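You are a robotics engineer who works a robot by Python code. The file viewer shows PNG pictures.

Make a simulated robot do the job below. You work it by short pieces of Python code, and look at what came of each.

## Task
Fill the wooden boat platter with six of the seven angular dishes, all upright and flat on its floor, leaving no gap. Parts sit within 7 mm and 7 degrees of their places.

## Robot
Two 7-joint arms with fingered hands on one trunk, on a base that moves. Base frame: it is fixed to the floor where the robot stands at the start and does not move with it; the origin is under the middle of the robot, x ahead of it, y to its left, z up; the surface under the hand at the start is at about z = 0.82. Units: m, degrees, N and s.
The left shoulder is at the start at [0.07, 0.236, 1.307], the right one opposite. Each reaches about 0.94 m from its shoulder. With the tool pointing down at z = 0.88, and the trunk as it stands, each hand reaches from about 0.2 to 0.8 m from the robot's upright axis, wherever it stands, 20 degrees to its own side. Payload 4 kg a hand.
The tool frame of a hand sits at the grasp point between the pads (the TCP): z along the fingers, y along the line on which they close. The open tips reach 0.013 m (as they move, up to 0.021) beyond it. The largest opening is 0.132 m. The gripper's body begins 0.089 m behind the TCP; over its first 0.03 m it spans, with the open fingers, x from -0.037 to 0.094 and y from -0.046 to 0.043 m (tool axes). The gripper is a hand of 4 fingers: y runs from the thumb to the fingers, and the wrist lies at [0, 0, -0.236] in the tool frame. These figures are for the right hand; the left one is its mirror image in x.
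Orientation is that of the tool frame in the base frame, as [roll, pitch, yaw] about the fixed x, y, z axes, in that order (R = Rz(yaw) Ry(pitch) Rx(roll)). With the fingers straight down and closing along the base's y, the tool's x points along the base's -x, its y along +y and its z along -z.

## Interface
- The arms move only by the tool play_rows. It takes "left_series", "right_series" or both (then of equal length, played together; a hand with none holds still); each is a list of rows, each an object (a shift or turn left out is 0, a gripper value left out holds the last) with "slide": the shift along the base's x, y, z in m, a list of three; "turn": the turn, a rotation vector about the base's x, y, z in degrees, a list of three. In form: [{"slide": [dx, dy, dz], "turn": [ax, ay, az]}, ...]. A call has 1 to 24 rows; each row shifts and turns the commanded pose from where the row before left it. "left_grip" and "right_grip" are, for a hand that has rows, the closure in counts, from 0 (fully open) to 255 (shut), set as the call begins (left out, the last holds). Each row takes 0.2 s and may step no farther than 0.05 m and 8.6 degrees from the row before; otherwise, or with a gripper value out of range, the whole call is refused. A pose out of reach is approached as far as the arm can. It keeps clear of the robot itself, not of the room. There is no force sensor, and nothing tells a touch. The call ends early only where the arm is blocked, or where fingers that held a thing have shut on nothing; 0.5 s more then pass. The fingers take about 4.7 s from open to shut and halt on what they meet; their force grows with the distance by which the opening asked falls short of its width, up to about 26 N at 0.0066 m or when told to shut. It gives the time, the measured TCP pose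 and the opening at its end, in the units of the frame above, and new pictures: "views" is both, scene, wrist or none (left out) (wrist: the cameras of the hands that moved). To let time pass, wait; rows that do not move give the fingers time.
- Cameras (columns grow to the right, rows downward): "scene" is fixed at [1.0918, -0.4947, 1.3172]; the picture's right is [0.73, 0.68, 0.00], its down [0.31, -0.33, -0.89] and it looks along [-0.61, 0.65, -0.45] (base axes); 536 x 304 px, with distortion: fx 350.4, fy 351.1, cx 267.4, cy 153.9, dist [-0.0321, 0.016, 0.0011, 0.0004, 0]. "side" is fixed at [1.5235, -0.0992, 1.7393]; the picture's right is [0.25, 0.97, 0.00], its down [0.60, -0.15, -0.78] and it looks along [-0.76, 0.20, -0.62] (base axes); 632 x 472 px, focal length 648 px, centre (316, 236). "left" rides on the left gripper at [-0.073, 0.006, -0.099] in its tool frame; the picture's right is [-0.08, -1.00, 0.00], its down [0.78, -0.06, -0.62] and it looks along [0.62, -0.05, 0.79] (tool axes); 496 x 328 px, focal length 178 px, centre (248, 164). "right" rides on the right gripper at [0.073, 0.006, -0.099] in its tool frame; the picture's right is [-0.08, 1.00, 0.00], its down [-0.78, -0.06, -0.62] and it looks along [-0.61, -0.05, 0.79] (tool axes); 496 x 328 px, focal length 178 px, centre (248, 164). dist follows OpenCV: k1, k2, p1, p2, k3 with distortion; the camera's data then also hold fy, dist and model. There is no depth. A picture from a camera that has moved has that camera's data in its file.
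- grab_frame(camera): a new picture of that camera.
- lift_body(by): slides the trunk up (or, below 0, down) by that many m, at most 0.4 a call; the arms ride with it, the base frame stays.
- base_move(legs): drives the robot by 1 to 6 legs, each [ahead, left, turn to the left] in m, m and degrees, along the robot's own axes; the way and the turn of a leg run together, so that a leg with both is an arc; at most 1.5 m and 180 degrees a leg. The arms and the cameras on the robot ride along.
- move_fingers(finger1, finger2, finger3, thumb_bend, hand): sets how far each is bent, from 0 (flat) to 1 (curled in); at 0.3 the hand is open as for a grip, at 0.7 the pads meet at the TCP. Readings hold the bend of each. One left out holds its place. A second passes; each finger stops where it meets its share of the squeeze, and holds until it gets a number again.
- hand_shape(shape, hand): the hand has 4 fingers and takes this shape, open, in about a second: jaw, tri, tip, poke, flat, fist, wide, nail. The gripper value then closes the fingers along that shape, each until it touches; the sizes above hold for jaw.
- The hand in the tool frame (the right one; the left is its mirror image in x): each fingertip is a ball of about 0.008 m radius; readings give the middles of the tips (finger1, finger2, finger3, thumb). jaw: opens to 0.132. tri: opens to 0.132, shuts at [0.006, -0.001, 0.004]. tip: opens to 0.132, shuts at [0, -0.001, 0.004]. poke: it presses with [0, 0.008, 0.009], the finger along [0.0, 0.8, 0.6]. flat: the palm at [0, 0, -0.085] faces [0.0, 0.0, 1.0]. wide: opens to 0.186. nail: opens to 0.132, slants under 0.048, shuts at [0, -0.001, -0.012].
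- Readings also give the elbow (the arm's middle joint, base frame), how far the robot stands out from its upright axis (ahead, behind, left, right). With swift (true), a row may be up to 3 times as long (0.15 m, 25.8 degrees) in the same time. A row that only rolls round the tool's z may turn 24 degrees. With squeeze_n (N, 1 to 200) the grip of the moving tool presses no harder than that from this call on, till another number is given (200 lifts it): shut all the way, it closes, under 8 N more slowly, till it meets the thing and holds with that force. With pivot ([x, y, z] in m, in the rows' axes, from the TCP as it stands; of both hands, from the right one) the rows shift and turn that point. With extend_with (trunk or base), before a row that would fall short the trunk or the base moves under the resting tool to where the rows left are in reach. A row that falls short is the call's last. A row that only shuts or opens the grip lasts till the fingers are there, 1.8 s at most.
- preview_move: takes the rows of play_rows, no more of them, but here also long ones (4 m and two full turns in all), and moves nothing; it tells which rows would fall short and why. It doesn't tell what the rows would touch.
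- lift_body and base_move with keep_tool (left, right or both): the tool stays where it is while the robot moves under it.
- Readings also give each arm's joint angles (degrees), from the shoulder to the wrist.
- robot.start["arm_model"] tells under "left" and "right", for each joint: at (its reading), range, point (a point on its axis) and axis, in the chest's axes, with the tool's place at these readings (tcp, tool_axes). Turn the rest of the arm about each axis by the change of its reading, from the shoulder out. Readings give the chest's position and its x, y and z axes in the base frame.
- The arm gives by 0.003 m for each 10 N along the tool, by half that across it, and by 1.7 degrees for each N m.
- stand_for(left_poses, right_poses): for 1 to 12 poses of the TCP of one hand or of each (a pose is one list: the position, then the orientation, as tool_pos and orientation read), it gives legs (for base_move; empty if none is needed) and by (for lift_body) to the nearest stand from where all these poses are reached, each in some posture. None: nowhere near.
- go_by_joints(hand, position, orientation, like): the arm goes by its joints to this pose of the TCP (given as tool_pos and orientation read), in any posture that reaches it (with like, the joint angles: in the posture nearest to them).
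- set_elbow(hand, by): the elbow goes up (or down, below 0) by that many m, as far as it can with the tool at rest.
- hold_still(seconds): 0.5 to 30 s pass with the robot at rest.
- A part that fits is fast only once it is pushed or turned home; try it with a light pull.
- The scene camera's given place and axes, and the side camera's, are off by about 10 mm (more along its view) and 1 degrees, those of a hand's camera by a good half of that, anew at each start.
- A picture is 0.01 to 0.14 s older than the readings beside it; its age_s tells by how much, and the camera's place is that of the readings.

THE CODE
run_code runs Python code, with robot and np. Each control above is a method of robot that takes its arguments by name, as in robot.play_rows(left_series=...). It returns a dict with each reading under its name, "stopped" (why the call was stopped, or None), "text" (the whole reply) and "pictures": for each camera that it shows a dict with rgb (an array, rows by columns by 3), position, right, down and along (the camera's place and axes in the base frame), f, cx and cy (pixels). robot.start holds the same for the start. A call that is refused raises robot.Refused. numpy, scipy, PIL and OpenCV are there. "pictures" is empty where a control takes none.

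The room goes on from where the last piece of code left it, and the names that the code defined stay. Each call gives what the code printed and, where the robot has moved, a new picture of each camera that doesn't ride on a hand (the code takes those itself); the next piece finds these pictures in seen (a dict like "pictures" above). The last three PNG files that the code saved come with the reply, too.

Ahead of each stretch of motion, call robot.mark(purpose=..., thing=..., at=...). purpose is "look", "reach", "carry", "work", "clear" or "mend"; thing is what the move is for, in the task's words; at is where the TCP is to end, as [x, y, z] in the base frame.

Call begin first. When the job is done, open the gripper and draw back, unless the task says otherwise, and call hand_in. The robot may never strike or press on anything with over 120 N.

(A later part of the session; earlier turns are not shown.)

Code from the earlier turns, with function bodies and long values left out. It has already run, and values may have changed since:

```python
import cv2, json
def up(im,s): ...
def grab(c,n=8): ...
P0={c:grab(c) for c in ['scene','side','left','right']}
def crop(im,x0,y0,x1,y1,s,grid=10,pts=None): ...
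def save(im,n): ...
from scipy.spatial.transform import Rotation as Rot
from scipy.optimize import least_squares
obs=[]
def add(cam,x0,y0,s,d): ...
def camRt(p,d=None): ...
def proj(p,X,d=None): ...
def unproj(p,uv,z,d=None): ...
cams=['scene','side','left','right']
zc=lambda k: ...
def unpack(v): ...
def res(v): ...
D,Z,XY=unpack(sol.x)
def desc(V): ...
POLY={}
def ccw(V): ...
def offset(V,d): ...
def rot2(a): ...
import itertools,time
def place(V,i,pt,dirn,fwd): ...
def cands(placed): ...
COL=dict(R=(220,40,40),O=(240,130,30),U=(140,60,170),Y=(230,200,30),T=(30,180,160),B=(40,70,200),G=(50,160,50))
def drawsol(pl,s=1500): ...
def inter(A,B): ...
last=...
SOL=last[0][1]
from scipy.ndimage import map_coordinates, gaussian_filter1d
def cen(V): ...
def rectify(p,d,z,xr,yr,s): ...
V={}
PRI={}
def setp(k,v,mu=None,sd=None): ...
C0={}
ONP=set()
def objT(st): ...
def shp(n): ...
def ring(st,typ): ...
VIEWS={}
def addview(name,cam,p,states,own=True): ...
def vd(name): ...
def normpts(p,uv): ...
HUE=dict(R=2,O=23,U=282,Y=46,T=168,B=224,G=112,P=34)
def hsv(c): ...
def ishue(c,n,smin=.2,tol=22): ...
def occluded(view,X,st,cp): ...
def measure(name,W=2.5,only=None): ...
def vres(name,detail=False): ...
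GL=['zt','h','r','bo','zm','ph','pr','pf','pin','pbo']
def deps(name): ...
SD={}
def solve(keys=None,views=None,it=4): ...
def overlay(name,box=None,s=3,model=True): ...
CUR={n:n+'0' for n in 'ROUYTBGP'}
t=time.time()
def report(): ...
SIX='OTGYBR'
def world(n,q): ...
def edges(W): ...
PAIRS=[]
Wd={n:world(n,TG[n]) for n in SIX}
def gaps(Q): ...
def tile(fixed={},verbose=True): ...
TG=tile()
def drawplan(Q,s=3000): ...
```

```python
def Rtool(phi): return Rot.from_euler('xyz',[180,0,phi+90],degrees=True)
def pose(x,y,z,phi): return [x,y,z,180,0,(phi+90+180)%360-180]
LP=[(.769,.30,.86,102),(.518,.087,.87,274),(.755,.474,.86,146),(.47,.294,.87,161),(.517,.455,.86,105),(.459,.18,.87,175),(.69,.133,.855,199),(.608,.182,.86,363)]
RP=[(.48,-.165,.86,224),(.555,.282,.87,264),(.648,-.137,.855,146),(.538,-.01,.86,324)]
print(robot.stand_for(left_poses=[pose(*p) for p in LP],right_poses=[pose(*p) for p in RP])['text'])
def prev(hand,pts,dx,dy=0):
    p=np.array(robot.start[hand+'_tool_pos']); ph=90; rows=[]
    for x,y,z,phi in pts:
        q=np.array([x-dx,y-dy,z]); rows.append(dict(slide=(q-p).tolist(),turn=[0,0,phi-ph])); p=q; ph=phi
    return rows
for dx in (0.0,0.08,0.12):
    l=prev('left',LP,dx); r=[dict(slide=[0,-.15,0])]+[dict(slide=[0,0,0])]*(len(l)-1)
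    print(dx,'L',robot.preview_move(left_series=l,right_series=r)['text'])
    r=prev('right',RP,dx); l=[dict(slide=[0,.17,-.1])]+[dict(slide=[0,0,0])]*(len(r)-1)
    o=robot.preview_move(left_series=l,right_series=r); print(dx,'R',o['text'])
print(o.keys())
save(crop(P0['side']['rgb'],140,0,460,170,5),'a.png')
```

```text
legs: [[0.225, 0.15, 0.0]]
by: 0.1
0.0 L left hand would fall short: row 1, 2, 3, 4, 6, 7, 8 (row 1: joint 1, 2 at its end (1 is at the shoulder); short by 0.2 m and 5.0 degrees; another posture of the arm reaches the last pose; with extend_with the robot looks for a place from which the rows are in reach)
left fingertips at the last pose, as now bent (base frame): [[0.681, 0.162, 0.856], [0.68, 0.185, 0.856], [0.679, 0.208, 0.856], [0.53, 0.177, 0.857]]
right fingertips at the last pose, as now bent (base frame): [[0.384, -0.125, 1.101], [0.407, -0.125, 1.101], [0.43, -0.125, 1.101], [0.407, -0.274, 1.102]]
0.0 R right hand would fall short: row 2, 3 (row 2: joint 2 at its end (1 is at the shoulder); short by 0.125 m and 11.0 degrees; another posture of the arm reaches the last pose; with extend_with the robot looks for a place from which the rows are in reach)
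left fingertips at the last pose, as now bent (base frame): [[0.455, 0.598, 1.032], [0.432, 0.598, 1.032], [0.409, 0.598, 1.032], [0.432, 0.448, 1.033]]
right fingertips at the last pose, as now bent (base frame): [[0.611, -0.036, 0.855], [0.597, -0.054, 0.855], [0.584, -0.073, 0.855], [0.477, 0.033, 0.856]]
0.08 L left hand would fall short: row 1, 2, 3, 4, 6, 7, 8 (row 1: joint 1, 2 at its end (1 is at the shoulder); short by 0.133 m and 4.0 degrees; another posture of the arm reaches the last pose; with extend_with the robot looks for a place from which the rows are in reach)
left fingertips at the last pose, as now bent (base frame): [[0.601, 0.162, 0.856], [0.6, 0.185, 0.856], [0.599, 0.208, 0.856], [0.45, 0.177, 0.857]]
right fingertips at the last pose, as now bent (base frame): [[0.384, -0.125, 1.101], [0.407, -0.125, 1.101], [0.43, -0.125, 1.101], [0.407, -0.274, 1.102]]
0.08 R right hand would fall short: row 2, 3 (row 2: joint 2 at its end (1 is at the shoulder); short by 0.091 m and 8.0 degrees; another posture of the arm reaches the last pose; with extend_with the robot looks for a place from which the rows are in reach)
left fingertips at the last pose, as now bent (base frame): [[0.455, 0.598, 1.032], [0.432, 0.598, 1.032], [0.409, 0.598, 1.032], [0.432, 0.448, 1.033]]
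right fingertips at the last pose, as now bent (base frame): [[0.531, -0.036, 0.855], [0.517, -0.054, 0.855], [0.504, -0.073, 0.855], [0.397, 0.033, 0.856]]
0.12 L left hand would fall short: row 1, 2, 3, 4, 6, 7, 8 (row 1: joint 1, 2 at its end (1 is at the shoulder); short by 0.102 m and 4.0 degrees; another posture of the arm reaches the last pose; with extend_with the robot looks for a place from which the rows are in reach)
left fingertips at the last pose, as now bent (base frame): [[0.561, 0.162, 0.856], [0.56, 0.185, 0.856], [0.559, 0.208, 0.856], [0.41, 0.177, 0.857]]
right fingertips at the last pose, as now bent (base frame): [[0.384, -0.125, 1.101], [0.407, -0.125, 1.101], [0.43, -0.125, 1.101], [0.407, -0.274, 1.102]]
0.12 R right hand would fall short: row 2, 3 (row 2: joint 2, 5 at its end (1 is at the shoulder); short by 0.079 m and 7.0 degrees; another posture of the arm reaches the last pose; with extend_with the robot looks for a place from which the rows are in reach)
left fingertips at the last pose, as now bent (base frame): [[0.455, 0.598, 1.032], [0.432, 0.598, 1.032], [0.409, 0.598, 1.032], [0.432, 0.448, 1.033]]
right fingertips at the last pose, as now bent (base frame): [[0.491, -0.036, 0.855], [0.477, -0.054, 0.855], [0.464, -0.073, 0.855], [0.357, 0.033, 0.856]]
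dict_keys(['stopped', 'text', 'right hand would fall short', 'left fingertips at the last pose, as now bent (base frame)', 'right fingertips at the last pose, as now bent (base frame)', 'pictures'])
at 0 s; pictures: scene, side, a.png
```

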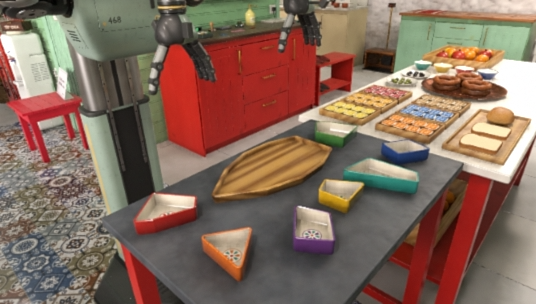

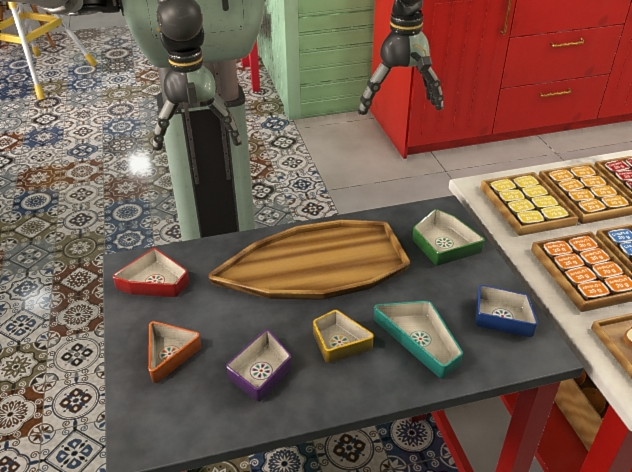

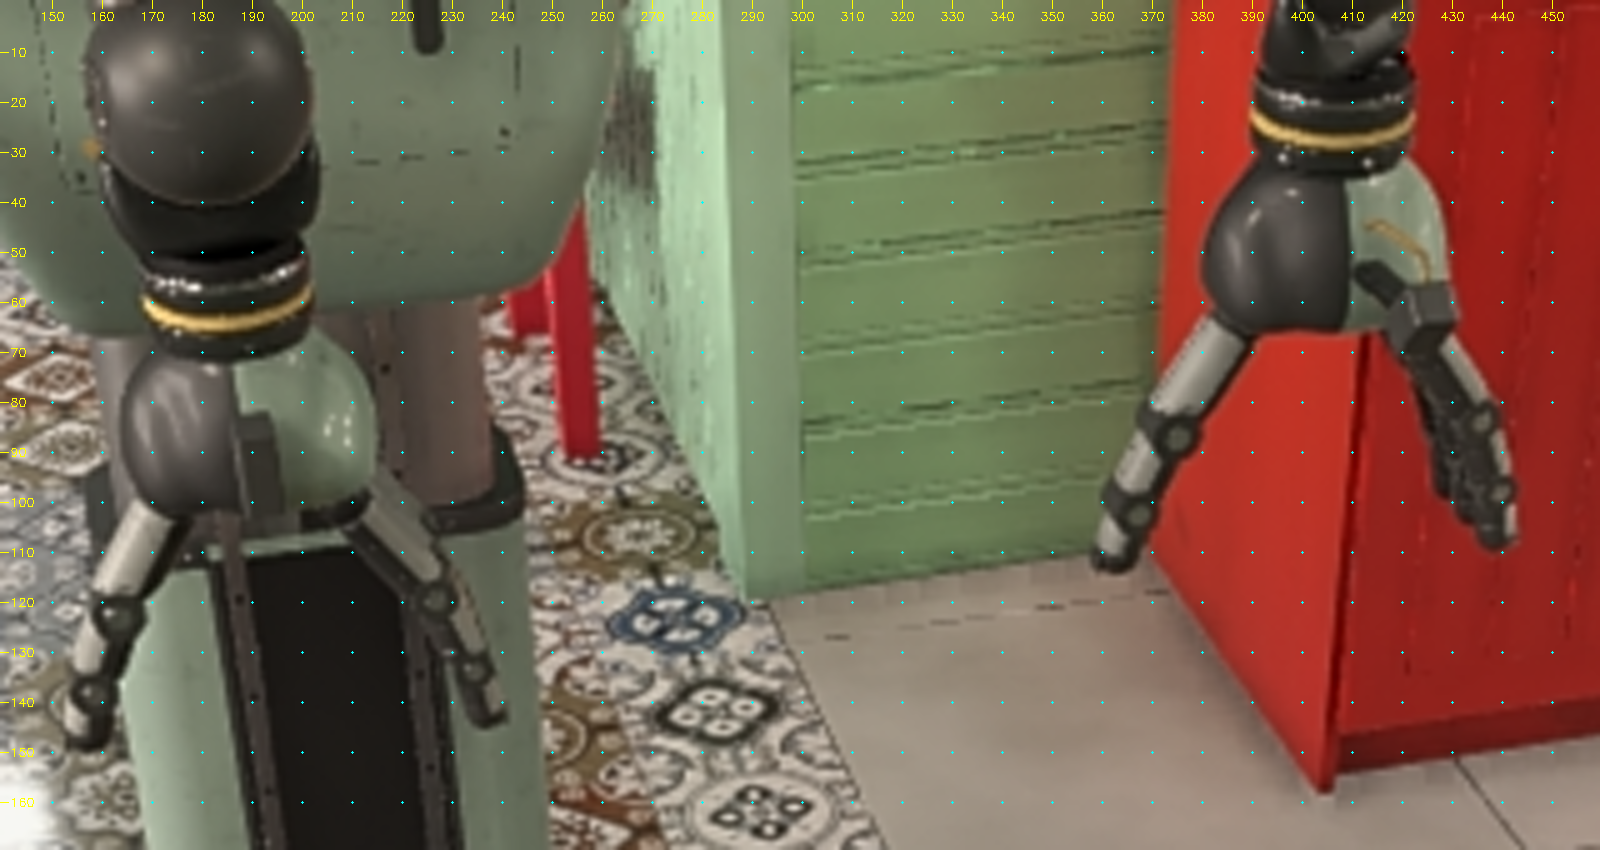

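```python
AM={h:{k:np.array(v) for k,v in robot.start['arm_model'][h].items()} for h in('left','right')}
def fk(h,q):
    m=AM[h]; R=np.eye(3); t=np.zeros(3); pts=[]; ax=[]
    for i in range(7):
        a=m['axis'][i]/np.linalg.norm(m['axis'][i]); p=m['point'][i]; pts.append(R@p+t); ax.append(R@a)
        Ri=cv2.Rodrigues(a*np.radians(q[i]-m['at'][i]))[0]; t=R@(p-Ri@p)+t; R=R@Ri
    return R@m['tcp']+t,R@m['tool_axes'].T,np.array(pts),np.array(ax)
def ik(h,p,Rg,q0,n=120,k=.3):
    q=np.array(q0,float); lo,hi=AM[h]['range'].T
    for it in range(n):
        x,R,pts,ax=fk(h,q); e=np.r_[p-x,.3*cv2.Rodrigues(Rg@R.T)[0].ravel()]
        J=np.r_[np.cross(ax,x-pts).T,.3*ax.T]; Ji=J.T@np.linalg.inv(J@J.T+1e-4*np.eye(6))
        g=np.exp(-(q-lo)/10)-np.exp(-(hi-q)/10)
        dq=Ji@e+(np.eye(7)-np.linalg.pinv(J)@J)@g*(k if it<n-8 else 0); dq*=min(1,.15/max(np.abs(dq).max(),1e-9))
        q=np.clip(q+np.degrees(dq),lo,hi)
    return q,np.linalg.norm(e),np.minimum(q-lo,hi-q),pts[3]
CH=np.array(robot.start['chest position'])
def chain(h,pts,off,q0):
    q=q0
    for x,y,z,phi in pts:
        q,e,mg,el=ik(h,np.array([x,y,z])-CH-off,Rtool(phi).as_matrix(),q)
        print('   ',(x,y,z,phi),q.round(0),'err %.3f'%e,'margin %.0f j%d'%(mg.min(),mg.argmin()+1),'elbow',(el+CH+off).round(2))
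for off in ([.15,.0,0],[.2,.0,0],[.2,.1,0],[.2,.1,.1]):
    off=np.array(off); print(off,'left'); chain('left',LP,off,AM['left']['at']); print('  left other'); chain('left',LP,off,[100,30,90,100,-60,0,-100]); print('  right'); chain('right',RP,off,AM['right']['at'])
print('table corners',unproj(P0['right'],[[120.3,49.3]],.823,vd('right0')),unproj(P0['scene'],[[103,221],[463,163]],.823,vd('scene0')))
print('base front',unproj(P0['right'],[[260,5]],.2,vd('right0')))
```

```text
1.35]
    (0.459, 0.18, 0.87, 175) [117. -23. 147. 143.  34. -22.  12.] err 0.209 margin 0 j2 elbow [0.52 0.11 1.43]
    (0.69, 0.133, 0.855, 199) [109. -23. 147.  96.  37.  12.  52.] err 0.149 margin 0 j2 elbow [0.54 0.11 1.39]
    (0.608, 0.182, 0.86, 363) [120. -23. 147. 116.  27.   8. 172.] err 0.222 margin 0 j2 elbow [0.51 0.11 1.45]
  right
    (0.48, -0.165, 0.86, 224) [  92.   35. -124.  131.  -63.  -19.  -44.] err 0.000 margin 13 j4 elbow [ 0.52 -0.42  1.3 ]
    (0.555, 0.282, 0.87, 264) [  81.  -23. -111.   45.  -74.    6.  -88.] err 0.184 margin 0 j2 elbow [ 0.52 -0.07  1.25]
    (0.648, -0.137, 0.855, 146) [  93.   25. -121.   98.  -61.   -1.   16.] err 0.000 margin 23 j5 elbow [ 0.55 -0.36  1.31]
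    (0.538, -0.01, 0.86, 324) [  94.    7. -121.  109.  -59.   -5. -134.] err 0.000 margin 25 j5 elbow [ 0.57 -0.25  1.32]
[0.2 0.  0. ] left
    (0.769, 0.3, 0.86, 102) [ -66.  147.   29.   88.  -38.   17. -109.] err 0.086 margin 0 j1 elbow [0.55 0.41 1.41]
    (0.518, 0.087, 0.87, 274) [-66. 147.  50. 134. -52. -15. 112.] err 0.178 margin 0 j1 elbow [0.56 0.4  1.41]
    (0.755, 0.474, 0.86, 146) [-66. 142.  12.  79. -27.  26. -79.] err 0.045 margin 0 j1 elbow [0.54 0.44 1.39]
    (0.47, 0.294, 0.87, 161) [-62. 133.  14. 142. -37. -24. -40.] err 0.000 margin 2 j4 elbow [0.5  0.49 1.4 ]
    (0.517, 0.455, 0.86, 105) [ -33.  105.   -7.  121.  -48.   -8. -133.] err 0.000 margin 23 j4 elbow [0.34 0.57 1.36]
    (0.459, 0.18, 0.87, 175) [-66. 147.  36. 144. -47. -27.   6.] err 0.107 margin 0 j1 elbow [0.56 0.41 1.41]
    (0.69, 0.133, 0.855, 199) [-66. 147.  44. 105. -46.   3.   9.] err 0.160 margin 0 j1 elbow [0.56 0.41 1.41]
    (0.608, 0.182, 0.86, 363) [-66. 147.  39. 121. -45.  -7. 172.] err 0.086 margin 0 j1 elbow [0.56 0.41 1.41]
  left other
    (0.769, 0.3, 0.86, 102) [100. -19. 135.  85.  49.  13. -55.] err 0.000 margin 4 j2 elbow [0.6  0.14 1.35]
    (0.518, 0.087, 0.87, 274) [123. -23. 147. 144.  30. -25. 128.] err 0.366 margin 0 j2 elbow [0.56 0.11 1.47]
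    (0.755, 0.474, 0.86, 146) [ 93.   0. 124.  73.  58.  13. -20.] err 0.000 margin 23 j3 elbow [0.62 0.26 1.31]
    (0.47, 0.294, 0.87, 161) [106. -22. 146. 142.  44. -24. -30.] err 0.000 margin 1 j2 elbow [0.59 0.12 1.38]
    (0.517, 0.455, 0.86, 105) [ 99.  -1. 127. 121.  53. -10. -99.] err 0.000 margin 20 j3 elbow [0.62 0.25 1.34]
    (0.459, 0.18, 0.87, 175) [114. -23. 147. 144.  34. -30.   7.] err 0.211 margin 0 j2 elbow [0.58 0.11 1.42]
    (0.69, 0.133, 0.855, 199) [113. -23. 147. 108.  35.   4.  50.] err 0.192 margin 0 j2 elbow [0.58 0.11 1.41]
    (0.608, 0.182, 0.86, 363) [121. -23. 147. 125.  28.  -1. 172.] err 0.209 margin 0 j2 elbow [0.56 0.11 1.45]
  right
    (0.48, -0.165, 0.86, 224) [  90.   34. -125.  138.  -65.  -25.  -35.] err 0.000 margin 6 j4 elbow [ 0.57 -0.41  1.29]
    (0.555, 0.282, 0.87, 264) [  80.  -23. -107.   55.  -77.   -1.  -82.] err 0.163 margin 0 j2 elbow [ 0.57 -0.07  1.24]
    (0.648, -0.137, 0.855, 146) [  93.   28. -121.  108.  -61.   -6.   22.] err 0.000 margin 23 j5 elbow [ 0.59 -0.37  1.31]
    (0.538, -0.01, 0.86, 324) [  94.    5. -121.  117.  -60.  -10. -126.] err 0.000 margin 24 j5 elbow [ 0.62 -0.24  1.32]
[0.2 0.1 0. ] left
    (0.769, 0.3, 0.86, 102) [ -66.  147.   39.   91.  -43.   13. -101.] err 0.149 margin 0 j1 elbow [0.56 0.51 1.41]
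    (0.518, 0.087, 0.87, 274) [-66. 147.  58. 130. -55. -13. 123.] err 0.280 margin 0 j1 elbow [0.56 0.5  1.42]
    (0.755, 0.474, 0.86, 146) [-66. 147.  20.  88. -32.  19. -70.] err 0.046 margin 0 j1 elbow [0.55 0.52 1.4 ]
    (0.47, 0.294, 0.87, 161) [-66. 147.  33. 143. -44. -25. -12.] err 0.079 margin 0 j1 elbow [0.56 0.51 1.41]
    (0.517, 0.455, 0.86, 105) [ -56.  124.    9.  131.  -38.  -14. -111.] err 0.000 margin 10 j1 elbow [0.45 0.62 1.4 ]
    (0.459, 0.18, 0.87, 175) [-66. 147.  51. 142. -55. -23.  25.] err 0.214 margin 0 j1 elbow [0.56 0.5  1.41]
    (0.69, 0.133, 0.855, 199) [-66. 147.  51. 104. -49.   2.  19.] err 0.252 margin 0 j1 elbow [0.56 0.5  1.41]
    (0.608, 0.182, 0.86, 363) [-66. 147.  55. 119. -57.  -8. 172.] err 0.194 margin 0 j1 elbow [0.56 0.5  1.42]
  left other
    (0.769, 0.3, 0.86, 102) [106. -23. 147.  88.  39.  16. -50.] err 0.035 margin 0 j2 elbow [0.59 0.21 1.37]
    (0.518, 0.087, 0.87, 274) [132. -23. 147. 144.  28. -28. 140.] err 0.516 margin 0 j2 elbow [0.53 0.21 1.51]
    (0.755, 0.474, 0.86, 146) [170. 102. 147. 107. -73.  12. 172.] err 0.613 margin 0 j1 elbow [0.28 0.67 1.22]
    (0.47, 0.294, 0.87, 161) [170. 119. 147. 144. -84. -39. 172.] err 0.718 margin 0 j1 elbow [0.26 0.63 1.12]
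    (0.517, 0.455, 0.86, 105) [170.  92. 147. 132. -64. -14. 172.] err 0.351 margin 0 j1 elbow [0.29 0.68 1.27]
    (0.459, 0.18, 0.87, 175) [ 170.  147.  123.  138.   34. -115.  172.] err 0.200 margin 0 j1 elbow [0.23 0.5  1.  ]
    (0.69, 0.133, 0.855, 199) [ 170.  147.  134.  115.   42. -115.  172.] err 0.424 margin 0 j1 elbow [0.24 0.51 1.01]
    (0.608, 0.182, 0.86, 363) [ 170.  147.  141.  123.   27. -115.   15.] err 0.249 margin 0 j1 elbow [0.24 0.51 1.01]
  right
    (0.48, -0.165, 0.86, 224) [  86.   61. -122.  139.  -67.  -27.  -61.] err 0.000 margin 5 j4 elbow [ 0.46 -0.43  1.28]
    (0.555, 0.282, 0.87, 264) [  87.  -21. -111.   81.  -70.    0.  -71.] err 0.000 margin 2 j2 elbow [0.58 0.02 1.28]
    (0.648, -0.137, 0.855, 146) [  92.   44. -121.  111.  -62.   -8.    8.] err 0.000 margin 22 j5 elbow [ 0.54 -0.36  1.3 ]
    (0.538, -0.01, 0.86, 324) [  93.   23. -124.  126.  -61.  -16. -136.] err 0.000 margin 18 j4 elbow [ 0.6  -0.25  1.31]
[0.2 0.1 0.1] left
    (0.769, 0.3, 0.86, 102) [-66. 147.  32.  87. -32.   9. -99.] err 0.264 margin 0 j1 elbow [0.56 0.51 1.51]
    (0.518, 0.087, 0.87, 274) [-66. 147.  49. 127. -48. -24. 119.] err 0.376 margin 0 j1 elbow [0.56 0.5  1.51]
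    (0.755, 0.474, 0.86, 146) [-66. 147.  17.  82. -22.  16. -67.] err 0.197 margin 0 j1 elbow [0.55 0.52 1.5 ]
    (0.47, 0.294, 0.87, 161) [-66. 147.  26. 134. -32. -33. -21.] err 0.217 margin 0 j1 elbow [0.55 0.51 1.5 ]
    (0.517, 0.455, 0.86, 105) [ -66.  139.    6.  120.  -16.  -18. -109.] err 0.111 margin 0 j1 elbow [0.52 0.56 1.49]
    (0.459, 0.18, 0.87, 175) [-66. 147.  41. 137. -46. -35.  17.] err 0.322 margin 0 j1 elbow [0.56 0.51 1.51]
    (0.69, 0.133, 0.855, 199) [-66. 147.  44. 102. -40.  -5.  18.] err 0.349 margin 0 j1 elbow [0.56 0.51 1.51]
    (0.608, 0.182, 0.86, 363) [-66. 147.  47. 115. -50. -16. 172.] err 0.302 margin 0 j1 elbow [0.56 0.5  1.51]
  left other
    (0.769, 0.3, 0.86, 102) [ 89. -23. 142.  74.  39.  12. -43.] err 0.019 margin 0 j2 elbow [0.6  0.22 1.38]
    (0.518, 0.087, 0.87, 274) [112. -23. 147. 144. -11. -42. 172.] err 0.697 margin 0 j2 elbow [0.58 0.21 1.51]
    (0.755, 0.474, 0.86, 146) [ 77.  25. 147.  14.  -9. 112. 172.] err 0.713 margin 0 j3 elbow [0.55 0.51 1.3 ]
    (0.47, 0.294, 0.87, 161) [121.  97. 147. 144. -15. -27. 172.] err 0.559 margin 0 j3 elbow [0.23 0.68 1.36]
    (0.517, 0.455, 0.86, 105) [170. 113. 147. 116. -69. -30. 172.] err 0.291 margin 0 j1 elbow [0.27 0.65 1.25]
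    (0.459, 0.18, 0.87, 175) [ 170.  147.  113.  124.   57. -104.  172.] err 0.159 margin 0 j1 elbow [0.23 0.5  1.1 ]
    (0.69, 0.133, 0.855, 199) [ 170.  147.  132.  104.   50. -115.  172.] err 0.454 margin 0 j1 elbow [0.24 0.5  1.11]
    (0.608, 0.182, 0.86, 363) [ 170.  147.  138.  112.   36. -112.    8.] err 0.290 margin 0 j1 elbow [0.24 0.51 1.11]
  right
    (0.48, -0.165, 0.86, 224) [  61.   60. -110.  124.  -57.  -36.  -78.] err 0.000 margin 20 j4 elbow [ 0.44 -0.42  1.3 ]
    (0.555, 0.282, 0.87, 264) [  66.  -21. -108.   65.  -72.  -16.  -87.] err 0.000 margin 2 j2 elbow [0.55 0.01 1.27]
    (0.648, -0.137, 0.855, 146) [  74.   42. -114.   98.  -57.  -16.   -2.] err 0.000 margin 27 j5 elbow [ 0.53 -0.35  1.32]
    (0.538, -0.01, 0.86, 324) [  76.   24. -123.  113.  -58.  -25. -149.] err 0.000 margin 23 j7 elbow [ 0.59 -0.25  1.31]
table corners [[ 0.355  -0.2694  0.823 ]] [[ 0.3711 -0.2756  0.823 ]
 [ 0.9012  0.5474  0.823 ]]
base front [[0.2769 0.0189 0.2   ]]
at 0 s; pictures: none, as the robot has not moved
```

```python
QN=[95,20,-120,110,-60,0,0]
def mg_chain(h,pts,off):
    out=[]
    for x,y,z,phi in pts:
        q0=np.array(QN,float); q0[6]=np.clip((phi-200) if h=='left' else (180-phi),-150,150)
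        q,e,mg,el=ik(h,np.array([x,y,z])-CH-off,Rtool(phi).as_matrix(),q0,n=60)
        out.append('%3.0f/j%d'%(mg[:6].min() if e<.002 else -e*1000,mg[:6].argmin()+1)+'(%4.0f)'%q[6])
    return ' '.join(out)
for dx in (.12,.17):
  for dy in (-.05,.13):
    for dz in (0,.06):
        off=np.array([dx,dy,dz]); print(off); print('  L',mg_chain('left',LP,off)); print('  L(R,O)',mg_chain('left',RP,off),' R',mg_chain('right',RP,off))
chain('left',LP,np.array([.15,.13,0]),[95,20,-120,110,-60,0,-100])
save(up(P0['scene']['rgb'],3),'a.png')
```

```text
[ 0.12 -0.05  0.  ]
  L  22/j5(-139)  22/j5(  90)  13/j3(-117)  17/j5( -58)  19/j5(-146)  12/j4( -18)  23/j5( -13)  20/j5( 153)
  L(R,O)  11/j2(  60)  19/j5(  44)  12/j2( -47)  22/j5( 146)  R  21/j4( -40) -302/j2( -83)  24/j5(  16)  22/j2(-137)
[ 0.12 -0.05  0.06]
  L  24/j3(-142)  24/j5(  84)   0/j3(-101)  24/j5( -64)  28/j5(-148)  20/j4( -25)  25/j5( -18)  23/j5( 148)
  L(R,O)  12/j2(  52)  24/j5(  39)  11/j2( -55)  23/j5( 140)  R  23/j5( -48) -338/j2( -84)  25/j5(  11)  22/j2(-143)
[0.12 0.13 0.  ]
  L  22/j5(-121)  22/j2( 105)  22/j5( -93)  15/j4( -20)  19/j5(-113)  22/j4(  11)  22/j5(  -1)  11/j5( 168)
  L(R,O) -191/j2(  44)  23/j5(  73) -262/j2( -32)   9/j2( 148)  R  18/j4( -73)   6/j2( -82)  22/j5(  -4)  23/j3(-151)
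[0.12 0.13 0.06]
  L  24/j5(-126)  22/j2(  99)  25/j5( -97)  22/j5( -28)  25/j5(-118)  23/j5(   4)  22/j2(  -8)  14/j5( 162)
  L(R,O) -216/j2(  32)  24/j5(  67) -271/j2(  -1)   8/j2( 140)  R  24/j5( -80)   6/j2( -90)  25/j5(  -8)  21/j3(-156)
[ 0.17 -0.05  0.  ]
  L  22/j5(-133)  16/j4(  97)  21/j5(-115)  10/j4( -57)  19/j5(-147)   4/j4( -12)  23/j5(  -7)  19/j5( 158)
  L(R,O)   9/j2(  68)  18/j5(  46)  15/j2( -38)  21/j5( 154)  R  13/j4( -32) -273/j2( -84)  24/j5(  23)  22/j2(-129)
[ 0.17 -0.05  0.06]
  L  26/j5(-137)  23/j5(  90)  26/j5(-117)  18/j4( -64)  30/j5(-149)  13/j4( -22)  25/j5( -12)  22/j5( 152)
  L(R,O)  10/j2(  60)  24/j5(  41)  14/j2( -45)  22/j5( 147)  R  21/j4( -40) -306/j2( -91)  25/j5(  18)  22/j2(-136)
[0.17 0.13 0.  ]
  L  23/j5(-113)  21/j2( 113)  22/j5( -88)   8/j4( -13)  17/j4(-111)  15/j4(  20)  23/j5(   8) -16/j5( 172)
  L(R,O) -182/j2(  51)  22/j4(  80) -219/j2( -40)   9/j2( 155)  R  10/j4( -71)   6/j2( -73)  22/j5(   1)  20/j4(-145)
[0.17 0.13 0.06]
  L  25/j5(-118)  21/j2( 107)  25/j5( -91)  16/j4( -22)  25/j4(-117)  22/j5(  12)  23/j5(   1)  10/j5( 168)
  L(R,O) -196/j2(  39)  23/j5(  73) -260/j2( -39)   9/j2( 148)  R  18/j4( -79)   6/j2( -81)  25/j5(  -4)  23/j3(-151)
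    (0.769, 0.3, 0.86, 102) [  91.   18. -121.   68.  -61.   12. -116.] err 0.000 margin 23 j5 elbow [0.56 0.45 1.3 ]
    (0.518, 0.087, 0.87, 274) [  95.   -2. -119.  106.  -61.   -3.  110.] err 0.000 margin 21 j2 elbow [0.57 0.33 1.32]
    (0.755, 0.474, 0.86, 146) [  91.   38. -120.   70.  -62.   10.  -90.] err 0.000 margin 22 j5 elbow [0.51 0.56 1.3 ]
    (0.47, 0.294, 0.87, 161) [  93.   35. -124.  133.  -64.  -19.  -16.] err 0.000 margin 11 j4 elbow [0.52 0.54 1.31]
    (0.517, 0.455, 0.86, 105) [  90.   67. -119.  124.  -65.  -16. -111.] err 0.000 margin 19 j5 elbow [0.38 0.67 1.29]
    (0.459, 0.18, 0.87, 175) [  95.   10. -123.  127.  -61.  -14.   16.] err 0.000 margin 17 j4 elbow [0.57 0.4  1.32]
    (0.69, 0.133, 0.855, 199) [  91.    3. -120.   76.  -61.    8.    4.] err 0.000 margin 23 j5 elbow [0.57 0.35 1.3 ]
    (0.608, 0.182, 0.86, 363) [  81.   19. -103.   98.  -75.  -10.  172.] err 0.002 margin 0 j7 elbow [0.55 0.45 1.25]
at 0 s; pictures: a.png
```

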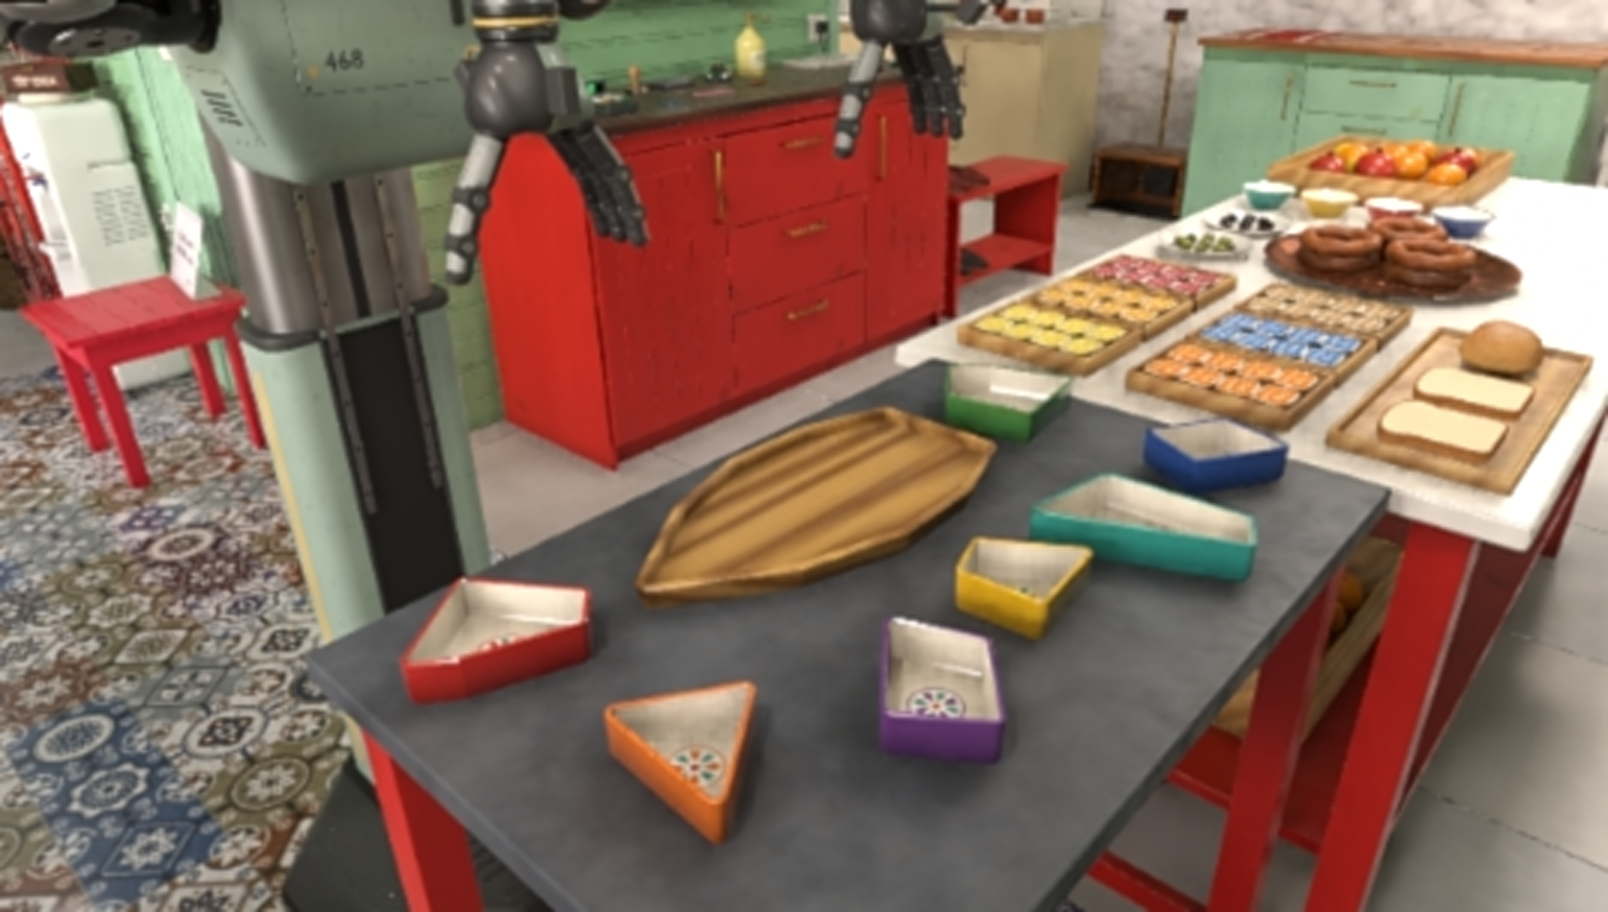

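```python
def mg_stand(h,pts,b):
    out=[]; Rb=Rot.from_euler('z',b[2],degrees=True).as_matrix()
    for x,y,z,phi in pts:
        q0=np.array(QN,float); q0[6]=np.clip((phi-200) if h=='left' else (180-phi),-150,150)
        q,e,mg,el=ik(h,Rb.T@(np.array([x-b[0],y-b[1],z-b[3]]))-CH,Rtool(phi-b[2]).as_matrix(),q0,n=50)
        out.append((round(mg.min() if e<.002 else -e*1000),int(mg.argmin()+1)))
    return out
rs=[]
for b in itertools.product((.08,.10,.12),(.08,.11,.14,.17),(0,6,12),(0,.04)):
    m=mg_stand('left',LP,b)+mg_stand('right',RP+[(.555,.282,.93,264)],b); rs.append((min(m)[0],b,m))
rs.sort(key=lambda r:-r[0])
for r in rs[:10]+[r for r in rs if r[1][2]==0 and r[1][3]==0][:3]+[r for r in rs if r[1][3]==0][:4]: print(r)
for z in (.75,.7,.65,.6,.55,.5): print(z,unproj(P0['scene'],[[470/3,900/3],[405/3,900/3]],z,vd('scene0'))[:,:2].round(3).tolist())
for z in (.1,.2,.3): print(z,'base',unproj(P0['left'],np.array([[770,325],[765,415],[830,470],[1015,385],[1010,345]])/3,z,vd('left0'))[:,:2].round(3).tolist(),'stretcher',unproj(P0['scene'],np.array([[1110,860],[1200,905]])/3,z,vd('scene0'))[:,:2].round(3).tolist())
```

```text
(10, (0.1, 0.11, 6, 0), [(16, 3), (19, 2), (20, 3), (22, 5), (21, 5), (24, 5), (14, 2), (11, 7), (17, 4), (10, 2), (22, 5), (22, 7), (10, 2)])
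(10, (0.12, 0.08, 12, 0), [(13, 3), (17, 2), (12, 3), (22, 5), (21, 5), (24, 5), (12, 2), (13, 7), (10, 4), (12, 2), (21, 5), (22, 5), (13, 2)])
(10, (0.12, 0.11, 6, 0.04), [(22, 3), (19, 2), (23, 5), (22, 5), (24, 5), (23, 5), (16, 2), (12, 7), (19, 4), (10, 2), (24, 5), (21, 7), (10, 2)])
(10, (0.12, 0.14, 6, 0.04), [(19, 2), (15, 2), (23, 5), (23, 5), (23, 5), (23, 5), (10, 2), (11, 7), (20, 4), (14, 2), (24, 5), (17, 7), (15, 2)])
(9, (0.1, 0.14, 6, 0), [(13, 3), (15, 2), (21, 5), (23, 5), (21, 5), (24, 5), (9, 2), (10, 7), (18, 4), (14, 2), (22, 5), (19, 7), (15, 2)])
(9, (0.1, 0.17, 0, 0.04), [(22, 3), (16, 2), (23, 5), (23, 5), (23, 5), (23, 5), (12, 2), (9, 7), (23, 5), (11, 2), (25, 5), (11, 7), (12, 2)])
(8, (0.08, 0.17, 0, 0), [(15, 3), (17, 2), (21, 5), (23, 5), (21, 5), (24, 5), (11, 2), (8, 7), (19, 5), (11, 2), (22, 5), (12, 7), (12, 2)])
(8, (0.12, 0.11, 6, 0), [(21, 5), (19, 2), (21, 5), (19, 4), (21, 5), (24, 5), (17, 2), (8, 7), (14, 4), (10, 2), (22, 5), (23, 5), (10, 2)])
(7, (0.1, 0.11, 6, 0.04), [(7, 3), (19, 2), (14, 3), (23, 5), (24, 5), (23, 5), (12, 2), (14, 7), (22, 4), (9, 2), (25, 5), (19, 7), (10, 2)])
(7, (0.1, 0.14, 0, 0.04), [(23, 5), (21, 2), (23, 5), (22, 5), (23, 5), (23, 5), (18, 2), (10, 7), (23, 5), (7, 2), (25, 5), (14, 7), (7, 2)])
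(8, (0.08, 0.17, 0, 0), [(15, 3), (17, 2), (21, 5), (23, 5), (21, 5), (24, 5), (11, 2), (8, 7), (19, 5), (11, 2), (22, 5), (12, 7), (12, 2)])
(6, (0.08, 0.14, 0, 0), [(18, 3), (21, 2), (21, 5), (22, 5), (21, 5), (24, 5), (17, 2), (9, 7), (20, 5), (6, 2), (23, 5), (15, 7), (7, 2)])
(6, (0.1, 0.14, 0, 0), [(21, 5), (21, 2), (21, 5), (19, 4), (20, 5), (24, 5), (20, 2), (6, 7), (19, 5), (7, 2), (23, 5), (17, 7), (8, 2)])
(10, (0.1, 0.11, 6, 0), [(16, 3), (19, 2), (20, 3), (22, 5), (21, 5), (24, 5), (14, 2), (11, 7), (17, 4), (10, 2), (22, 5), (22, 7), (10, 2)])
(10, (0.12, 0.08, 12, 0), [(13, 3), (17, 2), (12, 3), (22, 5), (21, 5), (24, 5), (12, 2), (13, 7), (10, 4), (12, 2), (21, 5), (22, 5), (13, 2)])
(9, (0.1, 0.14, 6, 0), [(13, 3), (15, 2), (21, 5), (23, 5), (21, 5), (24, 5), (9, 2), (10, 7), (18, 4), (14, 2), (22, 5), (19, 7), (15, 2)])
(8, (0.08, 0.17, 0, 0), [(15, 3), (17, 2), (21, 5), (23, 5), (21, 5), (24, 5), (11, 2), (8, 7), (19, 5), (11, 2), (22, 5), (12, 7), (12, 2)])
0.75 [[0.596, -0.287], [0.564, -0.316]]
0.7 [[0.552, -0.269], [0.516, -0.301]]
0.65 [[0.507, -0.251], [0.469, -0.285]]
0.6 [[0.463, -0.233], [0.422, -0.27]]
0.55 [[0.418, -0.215], [0.375, -0.255]]
0.5 [[0.374, -0.197], [0.327, -0.239]]
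0.1 base [[0.076, 0.268], [-0.145, 0.256], [-0.294, 0.07], [-0.02, -0.314], [0.073, -0.265]] stretcher [[0.659, 0.611], [0.791, 0.621]]
0.2 base [[0.113, 0.277], [-0.088, 0.265], [-0.224, 0.096], [0.026, -0.254], [0.111, -0.209]] stretcher [[0.695, 0.521], [0.816, 0.53]]
0.3 base [[0.151, 0.285], [-0.031, 0.275], [-0.153, 0.122], [0.072, -0.194], [0.149, -0.153]] stretcher [[0.731, 0.43], [0.841, 0.438]]
at 0 s; pictures: none, as the robot has not moved
```

```python
robot.mark(purpose='reach',thing='teal dish',at=[0.769,0.30,0.86])
r=robot.base_move(legs=[[0.108,0.115,6]])
print(r['text'])
LAST=r
P1={c:grab(c) for c in('left','right')}
for c in P1: addview(c+'1',c,P1[c],CUR.values())
save(overlay('left1'),'a.png'); save(overlay('right1'),'b.png')
```

```text
time_s: 2.0
left_tool_pos: [0.4968, 0.5189, 1.1344]
left_orientation: [-179.8, -0.1, -174.1]
left_finger_gap: 0.132
left_shape: jaw
left_bend: [0.3, 0.3, 0.3, 0.3]
left_fingertips: [[-0.023, 0.0744, 0.0056], [0.0007, 0.0733, 0.0053], [0.0227, 0.0736, 0.0049], [0.0, -0.076, 0.0036]]
left_joint angles: [-19.6, 131.4, 23.5, 121.8, -65.8, 31.1, -125.6]
left_elbow: [0.2274, 0.6203, 1.5224]
right_tool_pos: [0.5133, 0.1146, 1.106]
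right_orientation: [-179.9, -0.2, -174.0]
right_finger_gap: 0.1321
right_shape: jaw
right_bend: [0.3, 0.3, 0.3, 0.3]
right_fingertips: [[0.0225, 0.0736, 0.0049], [-0.0005, 0.0743, 0.0055], [-0.0226, 0.074, 0.0051], [-0.0003, -0.0753, 0.0041]]
right_joint angles: [113.3, 21.7, -94.1, 120.1, -83.0, 21.0, 99.0]
right_elbow: [0.513, -0.1724, 1.436]
trunk travel left (down, up): [-0.787, 0.153]
robot x, y, heading: [0.1041, 0.1202, 6.0]
stands out: [0.534, 0.288, 0.575, 0.393]
chest position: [0.1069, 0.1219, 1.3079]
chest axes: [[0.9945, 0.1044, -0.0035], [-0.1045, 0.9945, -0.0017], [0.0033, 0.0021, 1.0]]
at 2 s; pictures: scene, side, a.png, b.png
```

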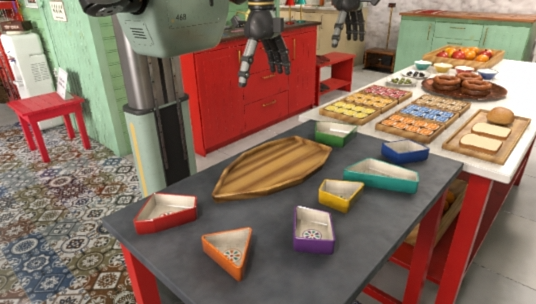

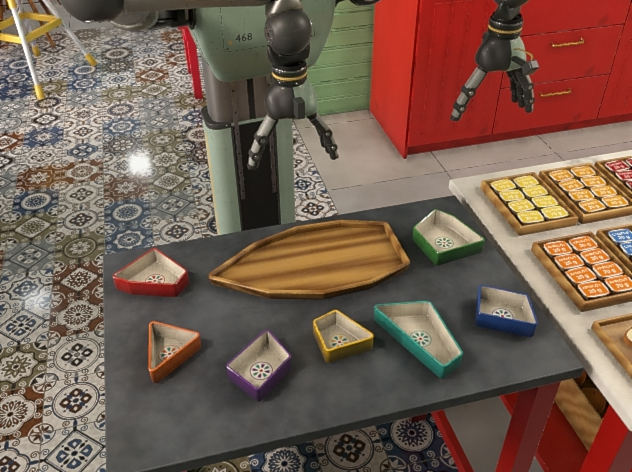

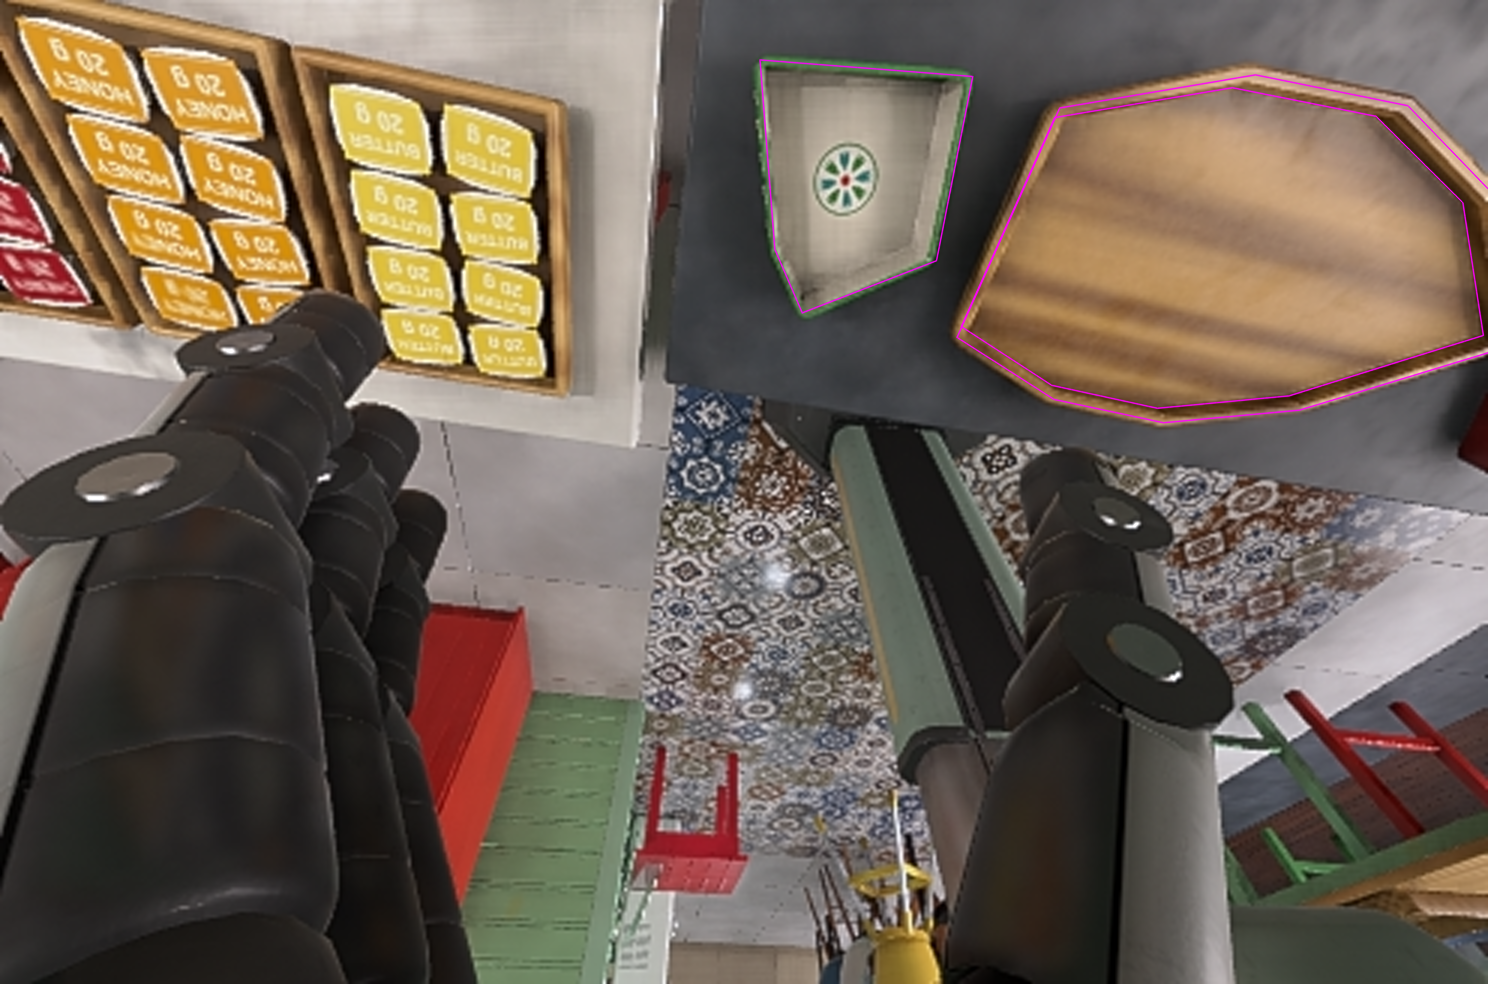

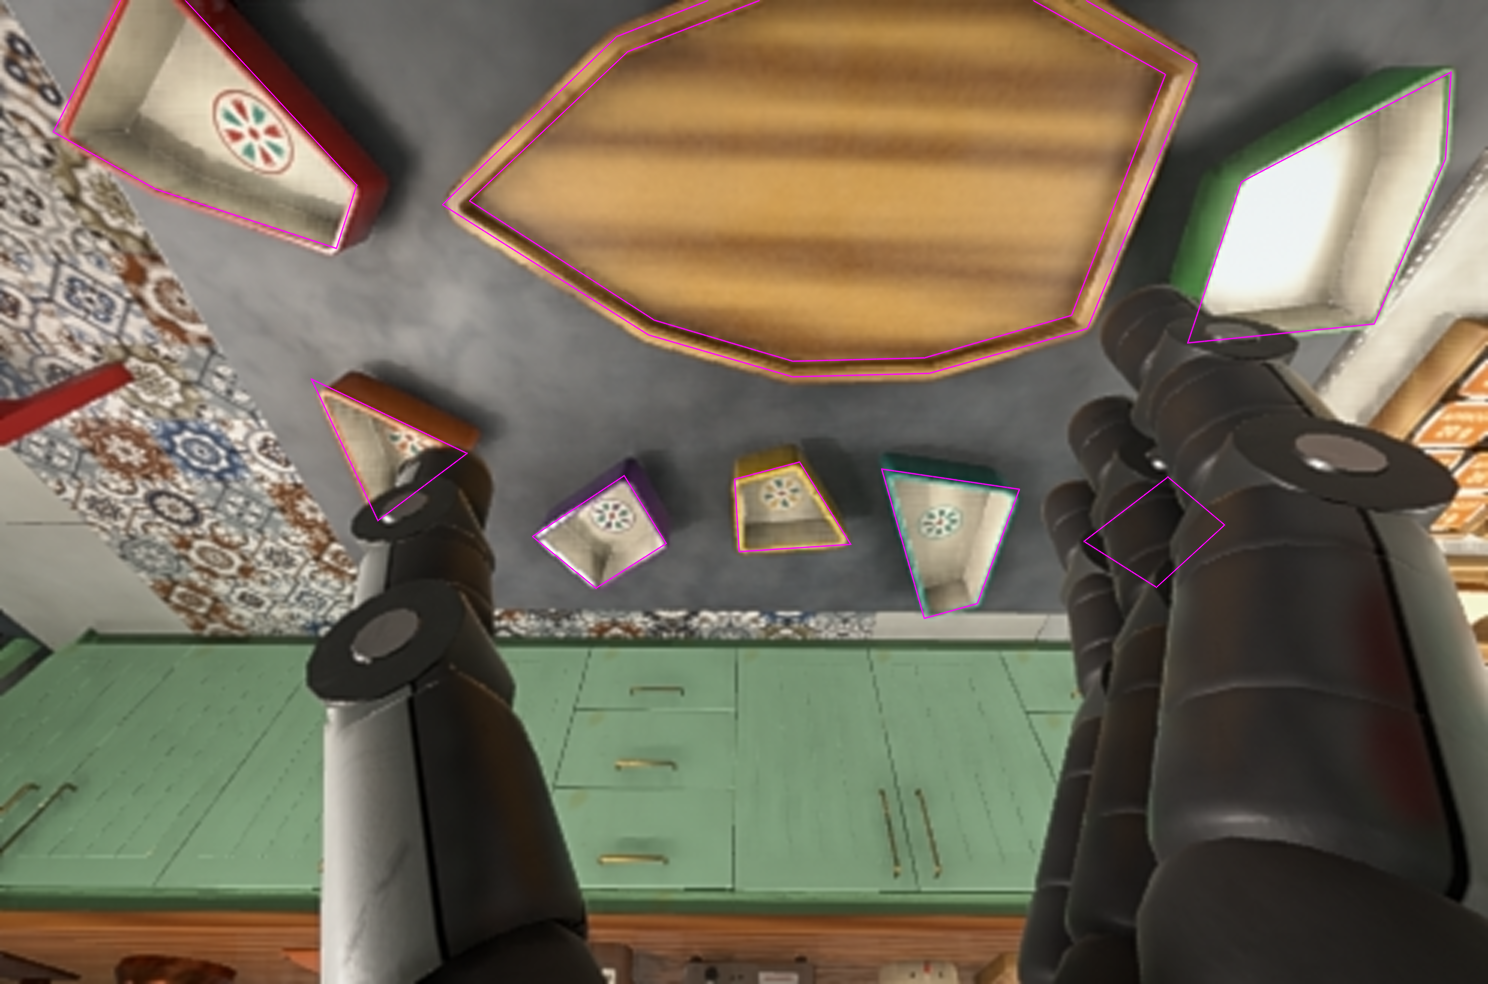

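```python
def medal(name,only=None):
    v=VIEWS[name]; p=v['p']; d=vd(name); R,cp=camRt(p,d); im=p['rgb'].astype(np.float32)
    for st in v['states']:
        if st[0]=='P' or (only and st not in only): continue
        v['M'].pop(st,None)
        Ro,to=objT(st); c=Ro@np.r_[V['med_'+st[0]],V['zm']]+to
        if ((c-cp)@R)[2]<.03 or occluded(v,c[None],st,cp)[0]: continue
        lc=(cp-to)@Ro; m=np.r_[V['med_'+st[0]],V['zm']]; q=(m+(lc-m)*(V['h'][0]-m[2])/(lc[2]-m[2]))[:2]; e,nn,L=edges(shp(st[0]))
        if (((q-shp(st[0]))*nn).sum(1)>-.007).any(): continue
        g=np.arange(-.0036,.00361,.0003); gx,gy=np.meshgrid(g,g); mk=np.hypot(gx,gy).ravel()<.0036; G=np.c_[gx.ravel(),gy.ravel(),0*gx.ravel()][mk]@Ro.T; c0=c.copy(); ok=True
        for it in range(8):
            uv=proj(p,c+G,d)-.5
            if uv.min()<1 or uv[:,0].max()>im.shape[1]-2 or uv[:,1].max()>im.shape[0]-2: ok=False; break
            px=np.stack([map_coordinates(im[...,k],[uv[:,1],uv[:,0]],order=1) for k in range(3)],-1)
            w=px[:,0]-2*px[:,1]; w=np.clip(w-(w.max()+w.min())/2,0,None); c=c+(w@G)/(w.sum()+1e-9)
        if ok and np.ptp(px[:,1])>25 and (px[:,0]-px[:,1]).max()>25 and px.min(1).max()>90 and np.linalg.norm(c-c0)<.003: v['M'][st]=proj(p,c,d)[0]
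def fitnew(nms,Ws=(3,1.5),full=True):
    for W in Ws:
        for n in nms: measure(n,W); medal(n)
        o=solve(it=2)
    print(o,{n:(len(VIEWS[n]['E']),list(VIEWS[n]['M'])) for n in nms})
    for n in nms:
        if 'v_'+n in V: print(n,(V['v_'+n][:3]*1000).round(1),np.degrees(V['v_'+n][3:]).round(2))
fitnew(['left1','right1']); report(); TG=tile()
def cur(h): return np.array(LAST[h+'_tool_pos']),Rot.from_euler('xyz',LAST[h+'_orientation'],degrees=True)
PHI={'left':96.,'right':96.}
def phi_of(h):
    y=cur(h)[1].as_matrix()[:,1]; a=np.degrees(np.arctan2(y[1],y[0])); return PHI[h]+(a-PHI[h]+180)%360-180
def ease(n,a=.25):
    t=(np.arange(n)+.5)/n; v=np.minimum(1,np.minimum(t,1-t)/a); return np.r_[0,np.cumsum(v)/v.sum()]
from math import comb
def mkrows(h,goal,phi=None,ctrl=(),n=None,tilt=None,vmax=.04,rspan=(0,1),Rgoal=None):
    p0,R0=cur(h); ph0=phi_of(h); phi=ph0 if phi is None else phi
    Rg=Rgoal if Rgoal is not None else Rtool(phi)*(tilt if tilt is not None else Rot.identity())
    C=np.array([p0,*ctrl,goal],float); m=len(C)-1; u=np.linspace(0,1,300)
    B=sum(comb(m,i)*(u**i*(1-u)**(m-i))[:,None]*C[i] for i in range(m+1)); S=np.r_[0,np.cumsum(np.linalg.norm(np.diff(B,axis=0),axis=1))]
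    loc=((Rot.from_euler('z',phi-ph0,degrees=True)*R0).inv()*Rg).as_rotvec()
    for N in ([n] if n else range(2,25)):
        s=ease(N)*S[-1]; Pp=np.stack([np.interp(s,S,B[:,k]) for k in range(3)],1)
        i0,i1=int(round(rspan[0]*N)),int(round(rspan[1]*N)); w=np.r_[np.zeros(i0),ease(max(i1-i0,1),.1 if abs(phi-ph0)>140 else .2),np.ones(N)][:N+1]
        Rs=[Rot.from_euler('z',(phi-ph0)*a,degrees=True)*R0*Rot.from_rotvec(loc*a) for a in w]
        rows=[dict(slide=(Pp[i+1]-Pp[i]).tolist(),turn=(Rs[i+1]*Rs[i].inv()).as_rotvec(degrees=True).tolist()) for i in range(N)]
        if max(np.linalg.norm(r['slide']) for r in rows)<=vmax and max(np.linalg.norm(r['turn']) for r in rows)<=8.5: break
    return rows
def play(L=None,R=None,lg=None,rg=None,**kw):
    global LAST
    if L: kw['left_series']=L
    if R: kw['right_series']=R
    if lg is not None: kw['left_grip']=int(lg)
    if rg is not None: kw['right_grip']=int(rg)
    LAST=robot.play_rows(**kw)
    for h,rows in(('left',L),('right',R)):
        if rows: PHI[h]+=sum(r.get('turn',[0,0,0])[2] for r in rows); PHI[h]=phi_of(h); show(h)
    return LAST
def show(h): print(h,'t',LAST['time_s'],LAST[h+'_tool_pos'],LAST[h+'_orientation'],'phi %.1f'%phi_of(h),'gap',LAST[h+'_finger_gap'],'q',LAST[h+'_joint angles'],'chest z',LAST['chest position'][2],'STOP' if LAST['stopped'] else '',LAST['stopped'] or '')
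def snap(h,name,n=6):
    addview(name,h,grab(h,n),CUR.values()); VIEWS[name]['tool']=cur(h) if h in PHI else None; return name
rows=mkrows('right',[0.48,-0.168,0.97],224)
pv=robot.preview_move(right_series=rows); print(len(rows),pv['text'])
if 'short' not in pv['text'].replace('no row would fall short',''):
    pass
```

```text
(482, 0.741553930453655, 0.06016597510373444) {'left1': (20, ['G0']), 'right1': (47, ['R0', 'O0', 'U0'])}
left1 [ 0.3  0.  -0.2] [-0.01  0.01  0.12]
right1 [ 0.2 -0.2  0.3] [ 0.07 -0.03  0.05]
scene [9.6 1.4 4.9] [ 0.26 -0.58  1.18] [ 0.42 -0.04] sd [2.7 2.7 3.7]
side [ 2.6 -8.6 16.1] [-0.63 -0.02  0.58] [ 0.26 -0.16] sd [3.  2.7 4.5]
left [ 1.4  1.4 12.2] [-0.17  0.13 -0.15] [-0.14  0.08] sd [2.  2.2 2.8]
right [-1.5  3.6  7.1] [ 0.26 -0.3   0.6 ] [0.36 0.11] sd [1.9 2.3 2.4]
{'zt': (823.5, 2.8), 'h': (34.8, 0.5), 'r': (1.7, 0.1), 'bo': (-1.8, 0.4), 'zm': (4.1, 0.5), 'ph': (20.5, 0.7), 'pr': (2.9, 0.9), 'pf': (7.7, 0.9), 'pin': (-6.5, 0.9), 'pbo': (-1.8, 1.1)}
centre-line gaps (rim, dish) mm [8.1712 4.2884] rms 0.8899719817720588
{'O2T1': [6.0, 2.8], 'O0P8': [6.9, 9.7], 'O1P0': [7.8, 8.8], 'T3G0': [6.4, 4.3], 'T3Y1': [3.1, 3.8], 'T0P7': [7.6, 9.1], 'T2P1': [8.9, 7.7], 'G4Y2': [4.3, 2.3], 'G3B3': [5.3, 4.3], 'G3R0': [4.7, 4.8], 'G1P1': [8.4, 8.3], 'G2P2': [7.1, 7.8], 'Y3R0': [4.1, 3.2], 'Y0P6': [7.9, 7.1], 'B2R1': [4.5, 4.8], 'B0P3': [8.8, 8.0], 'B1P4': [9.1, 8.3], 'R2P4': [8.5, 7.0], 'R3P5': [9.1, 8.1], 'R4P6': [8.1, 8.0]}
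19 every row is in reach
right fingertips at the last pose, as now bent (base frame): [[0.442, -0.237, 0.965], [0.426, -0.22, 0.965], [0.41, -0.204, 0.965], [0.533, -0.117, 0.966]]
at 2 s; pictures: scene, side
```

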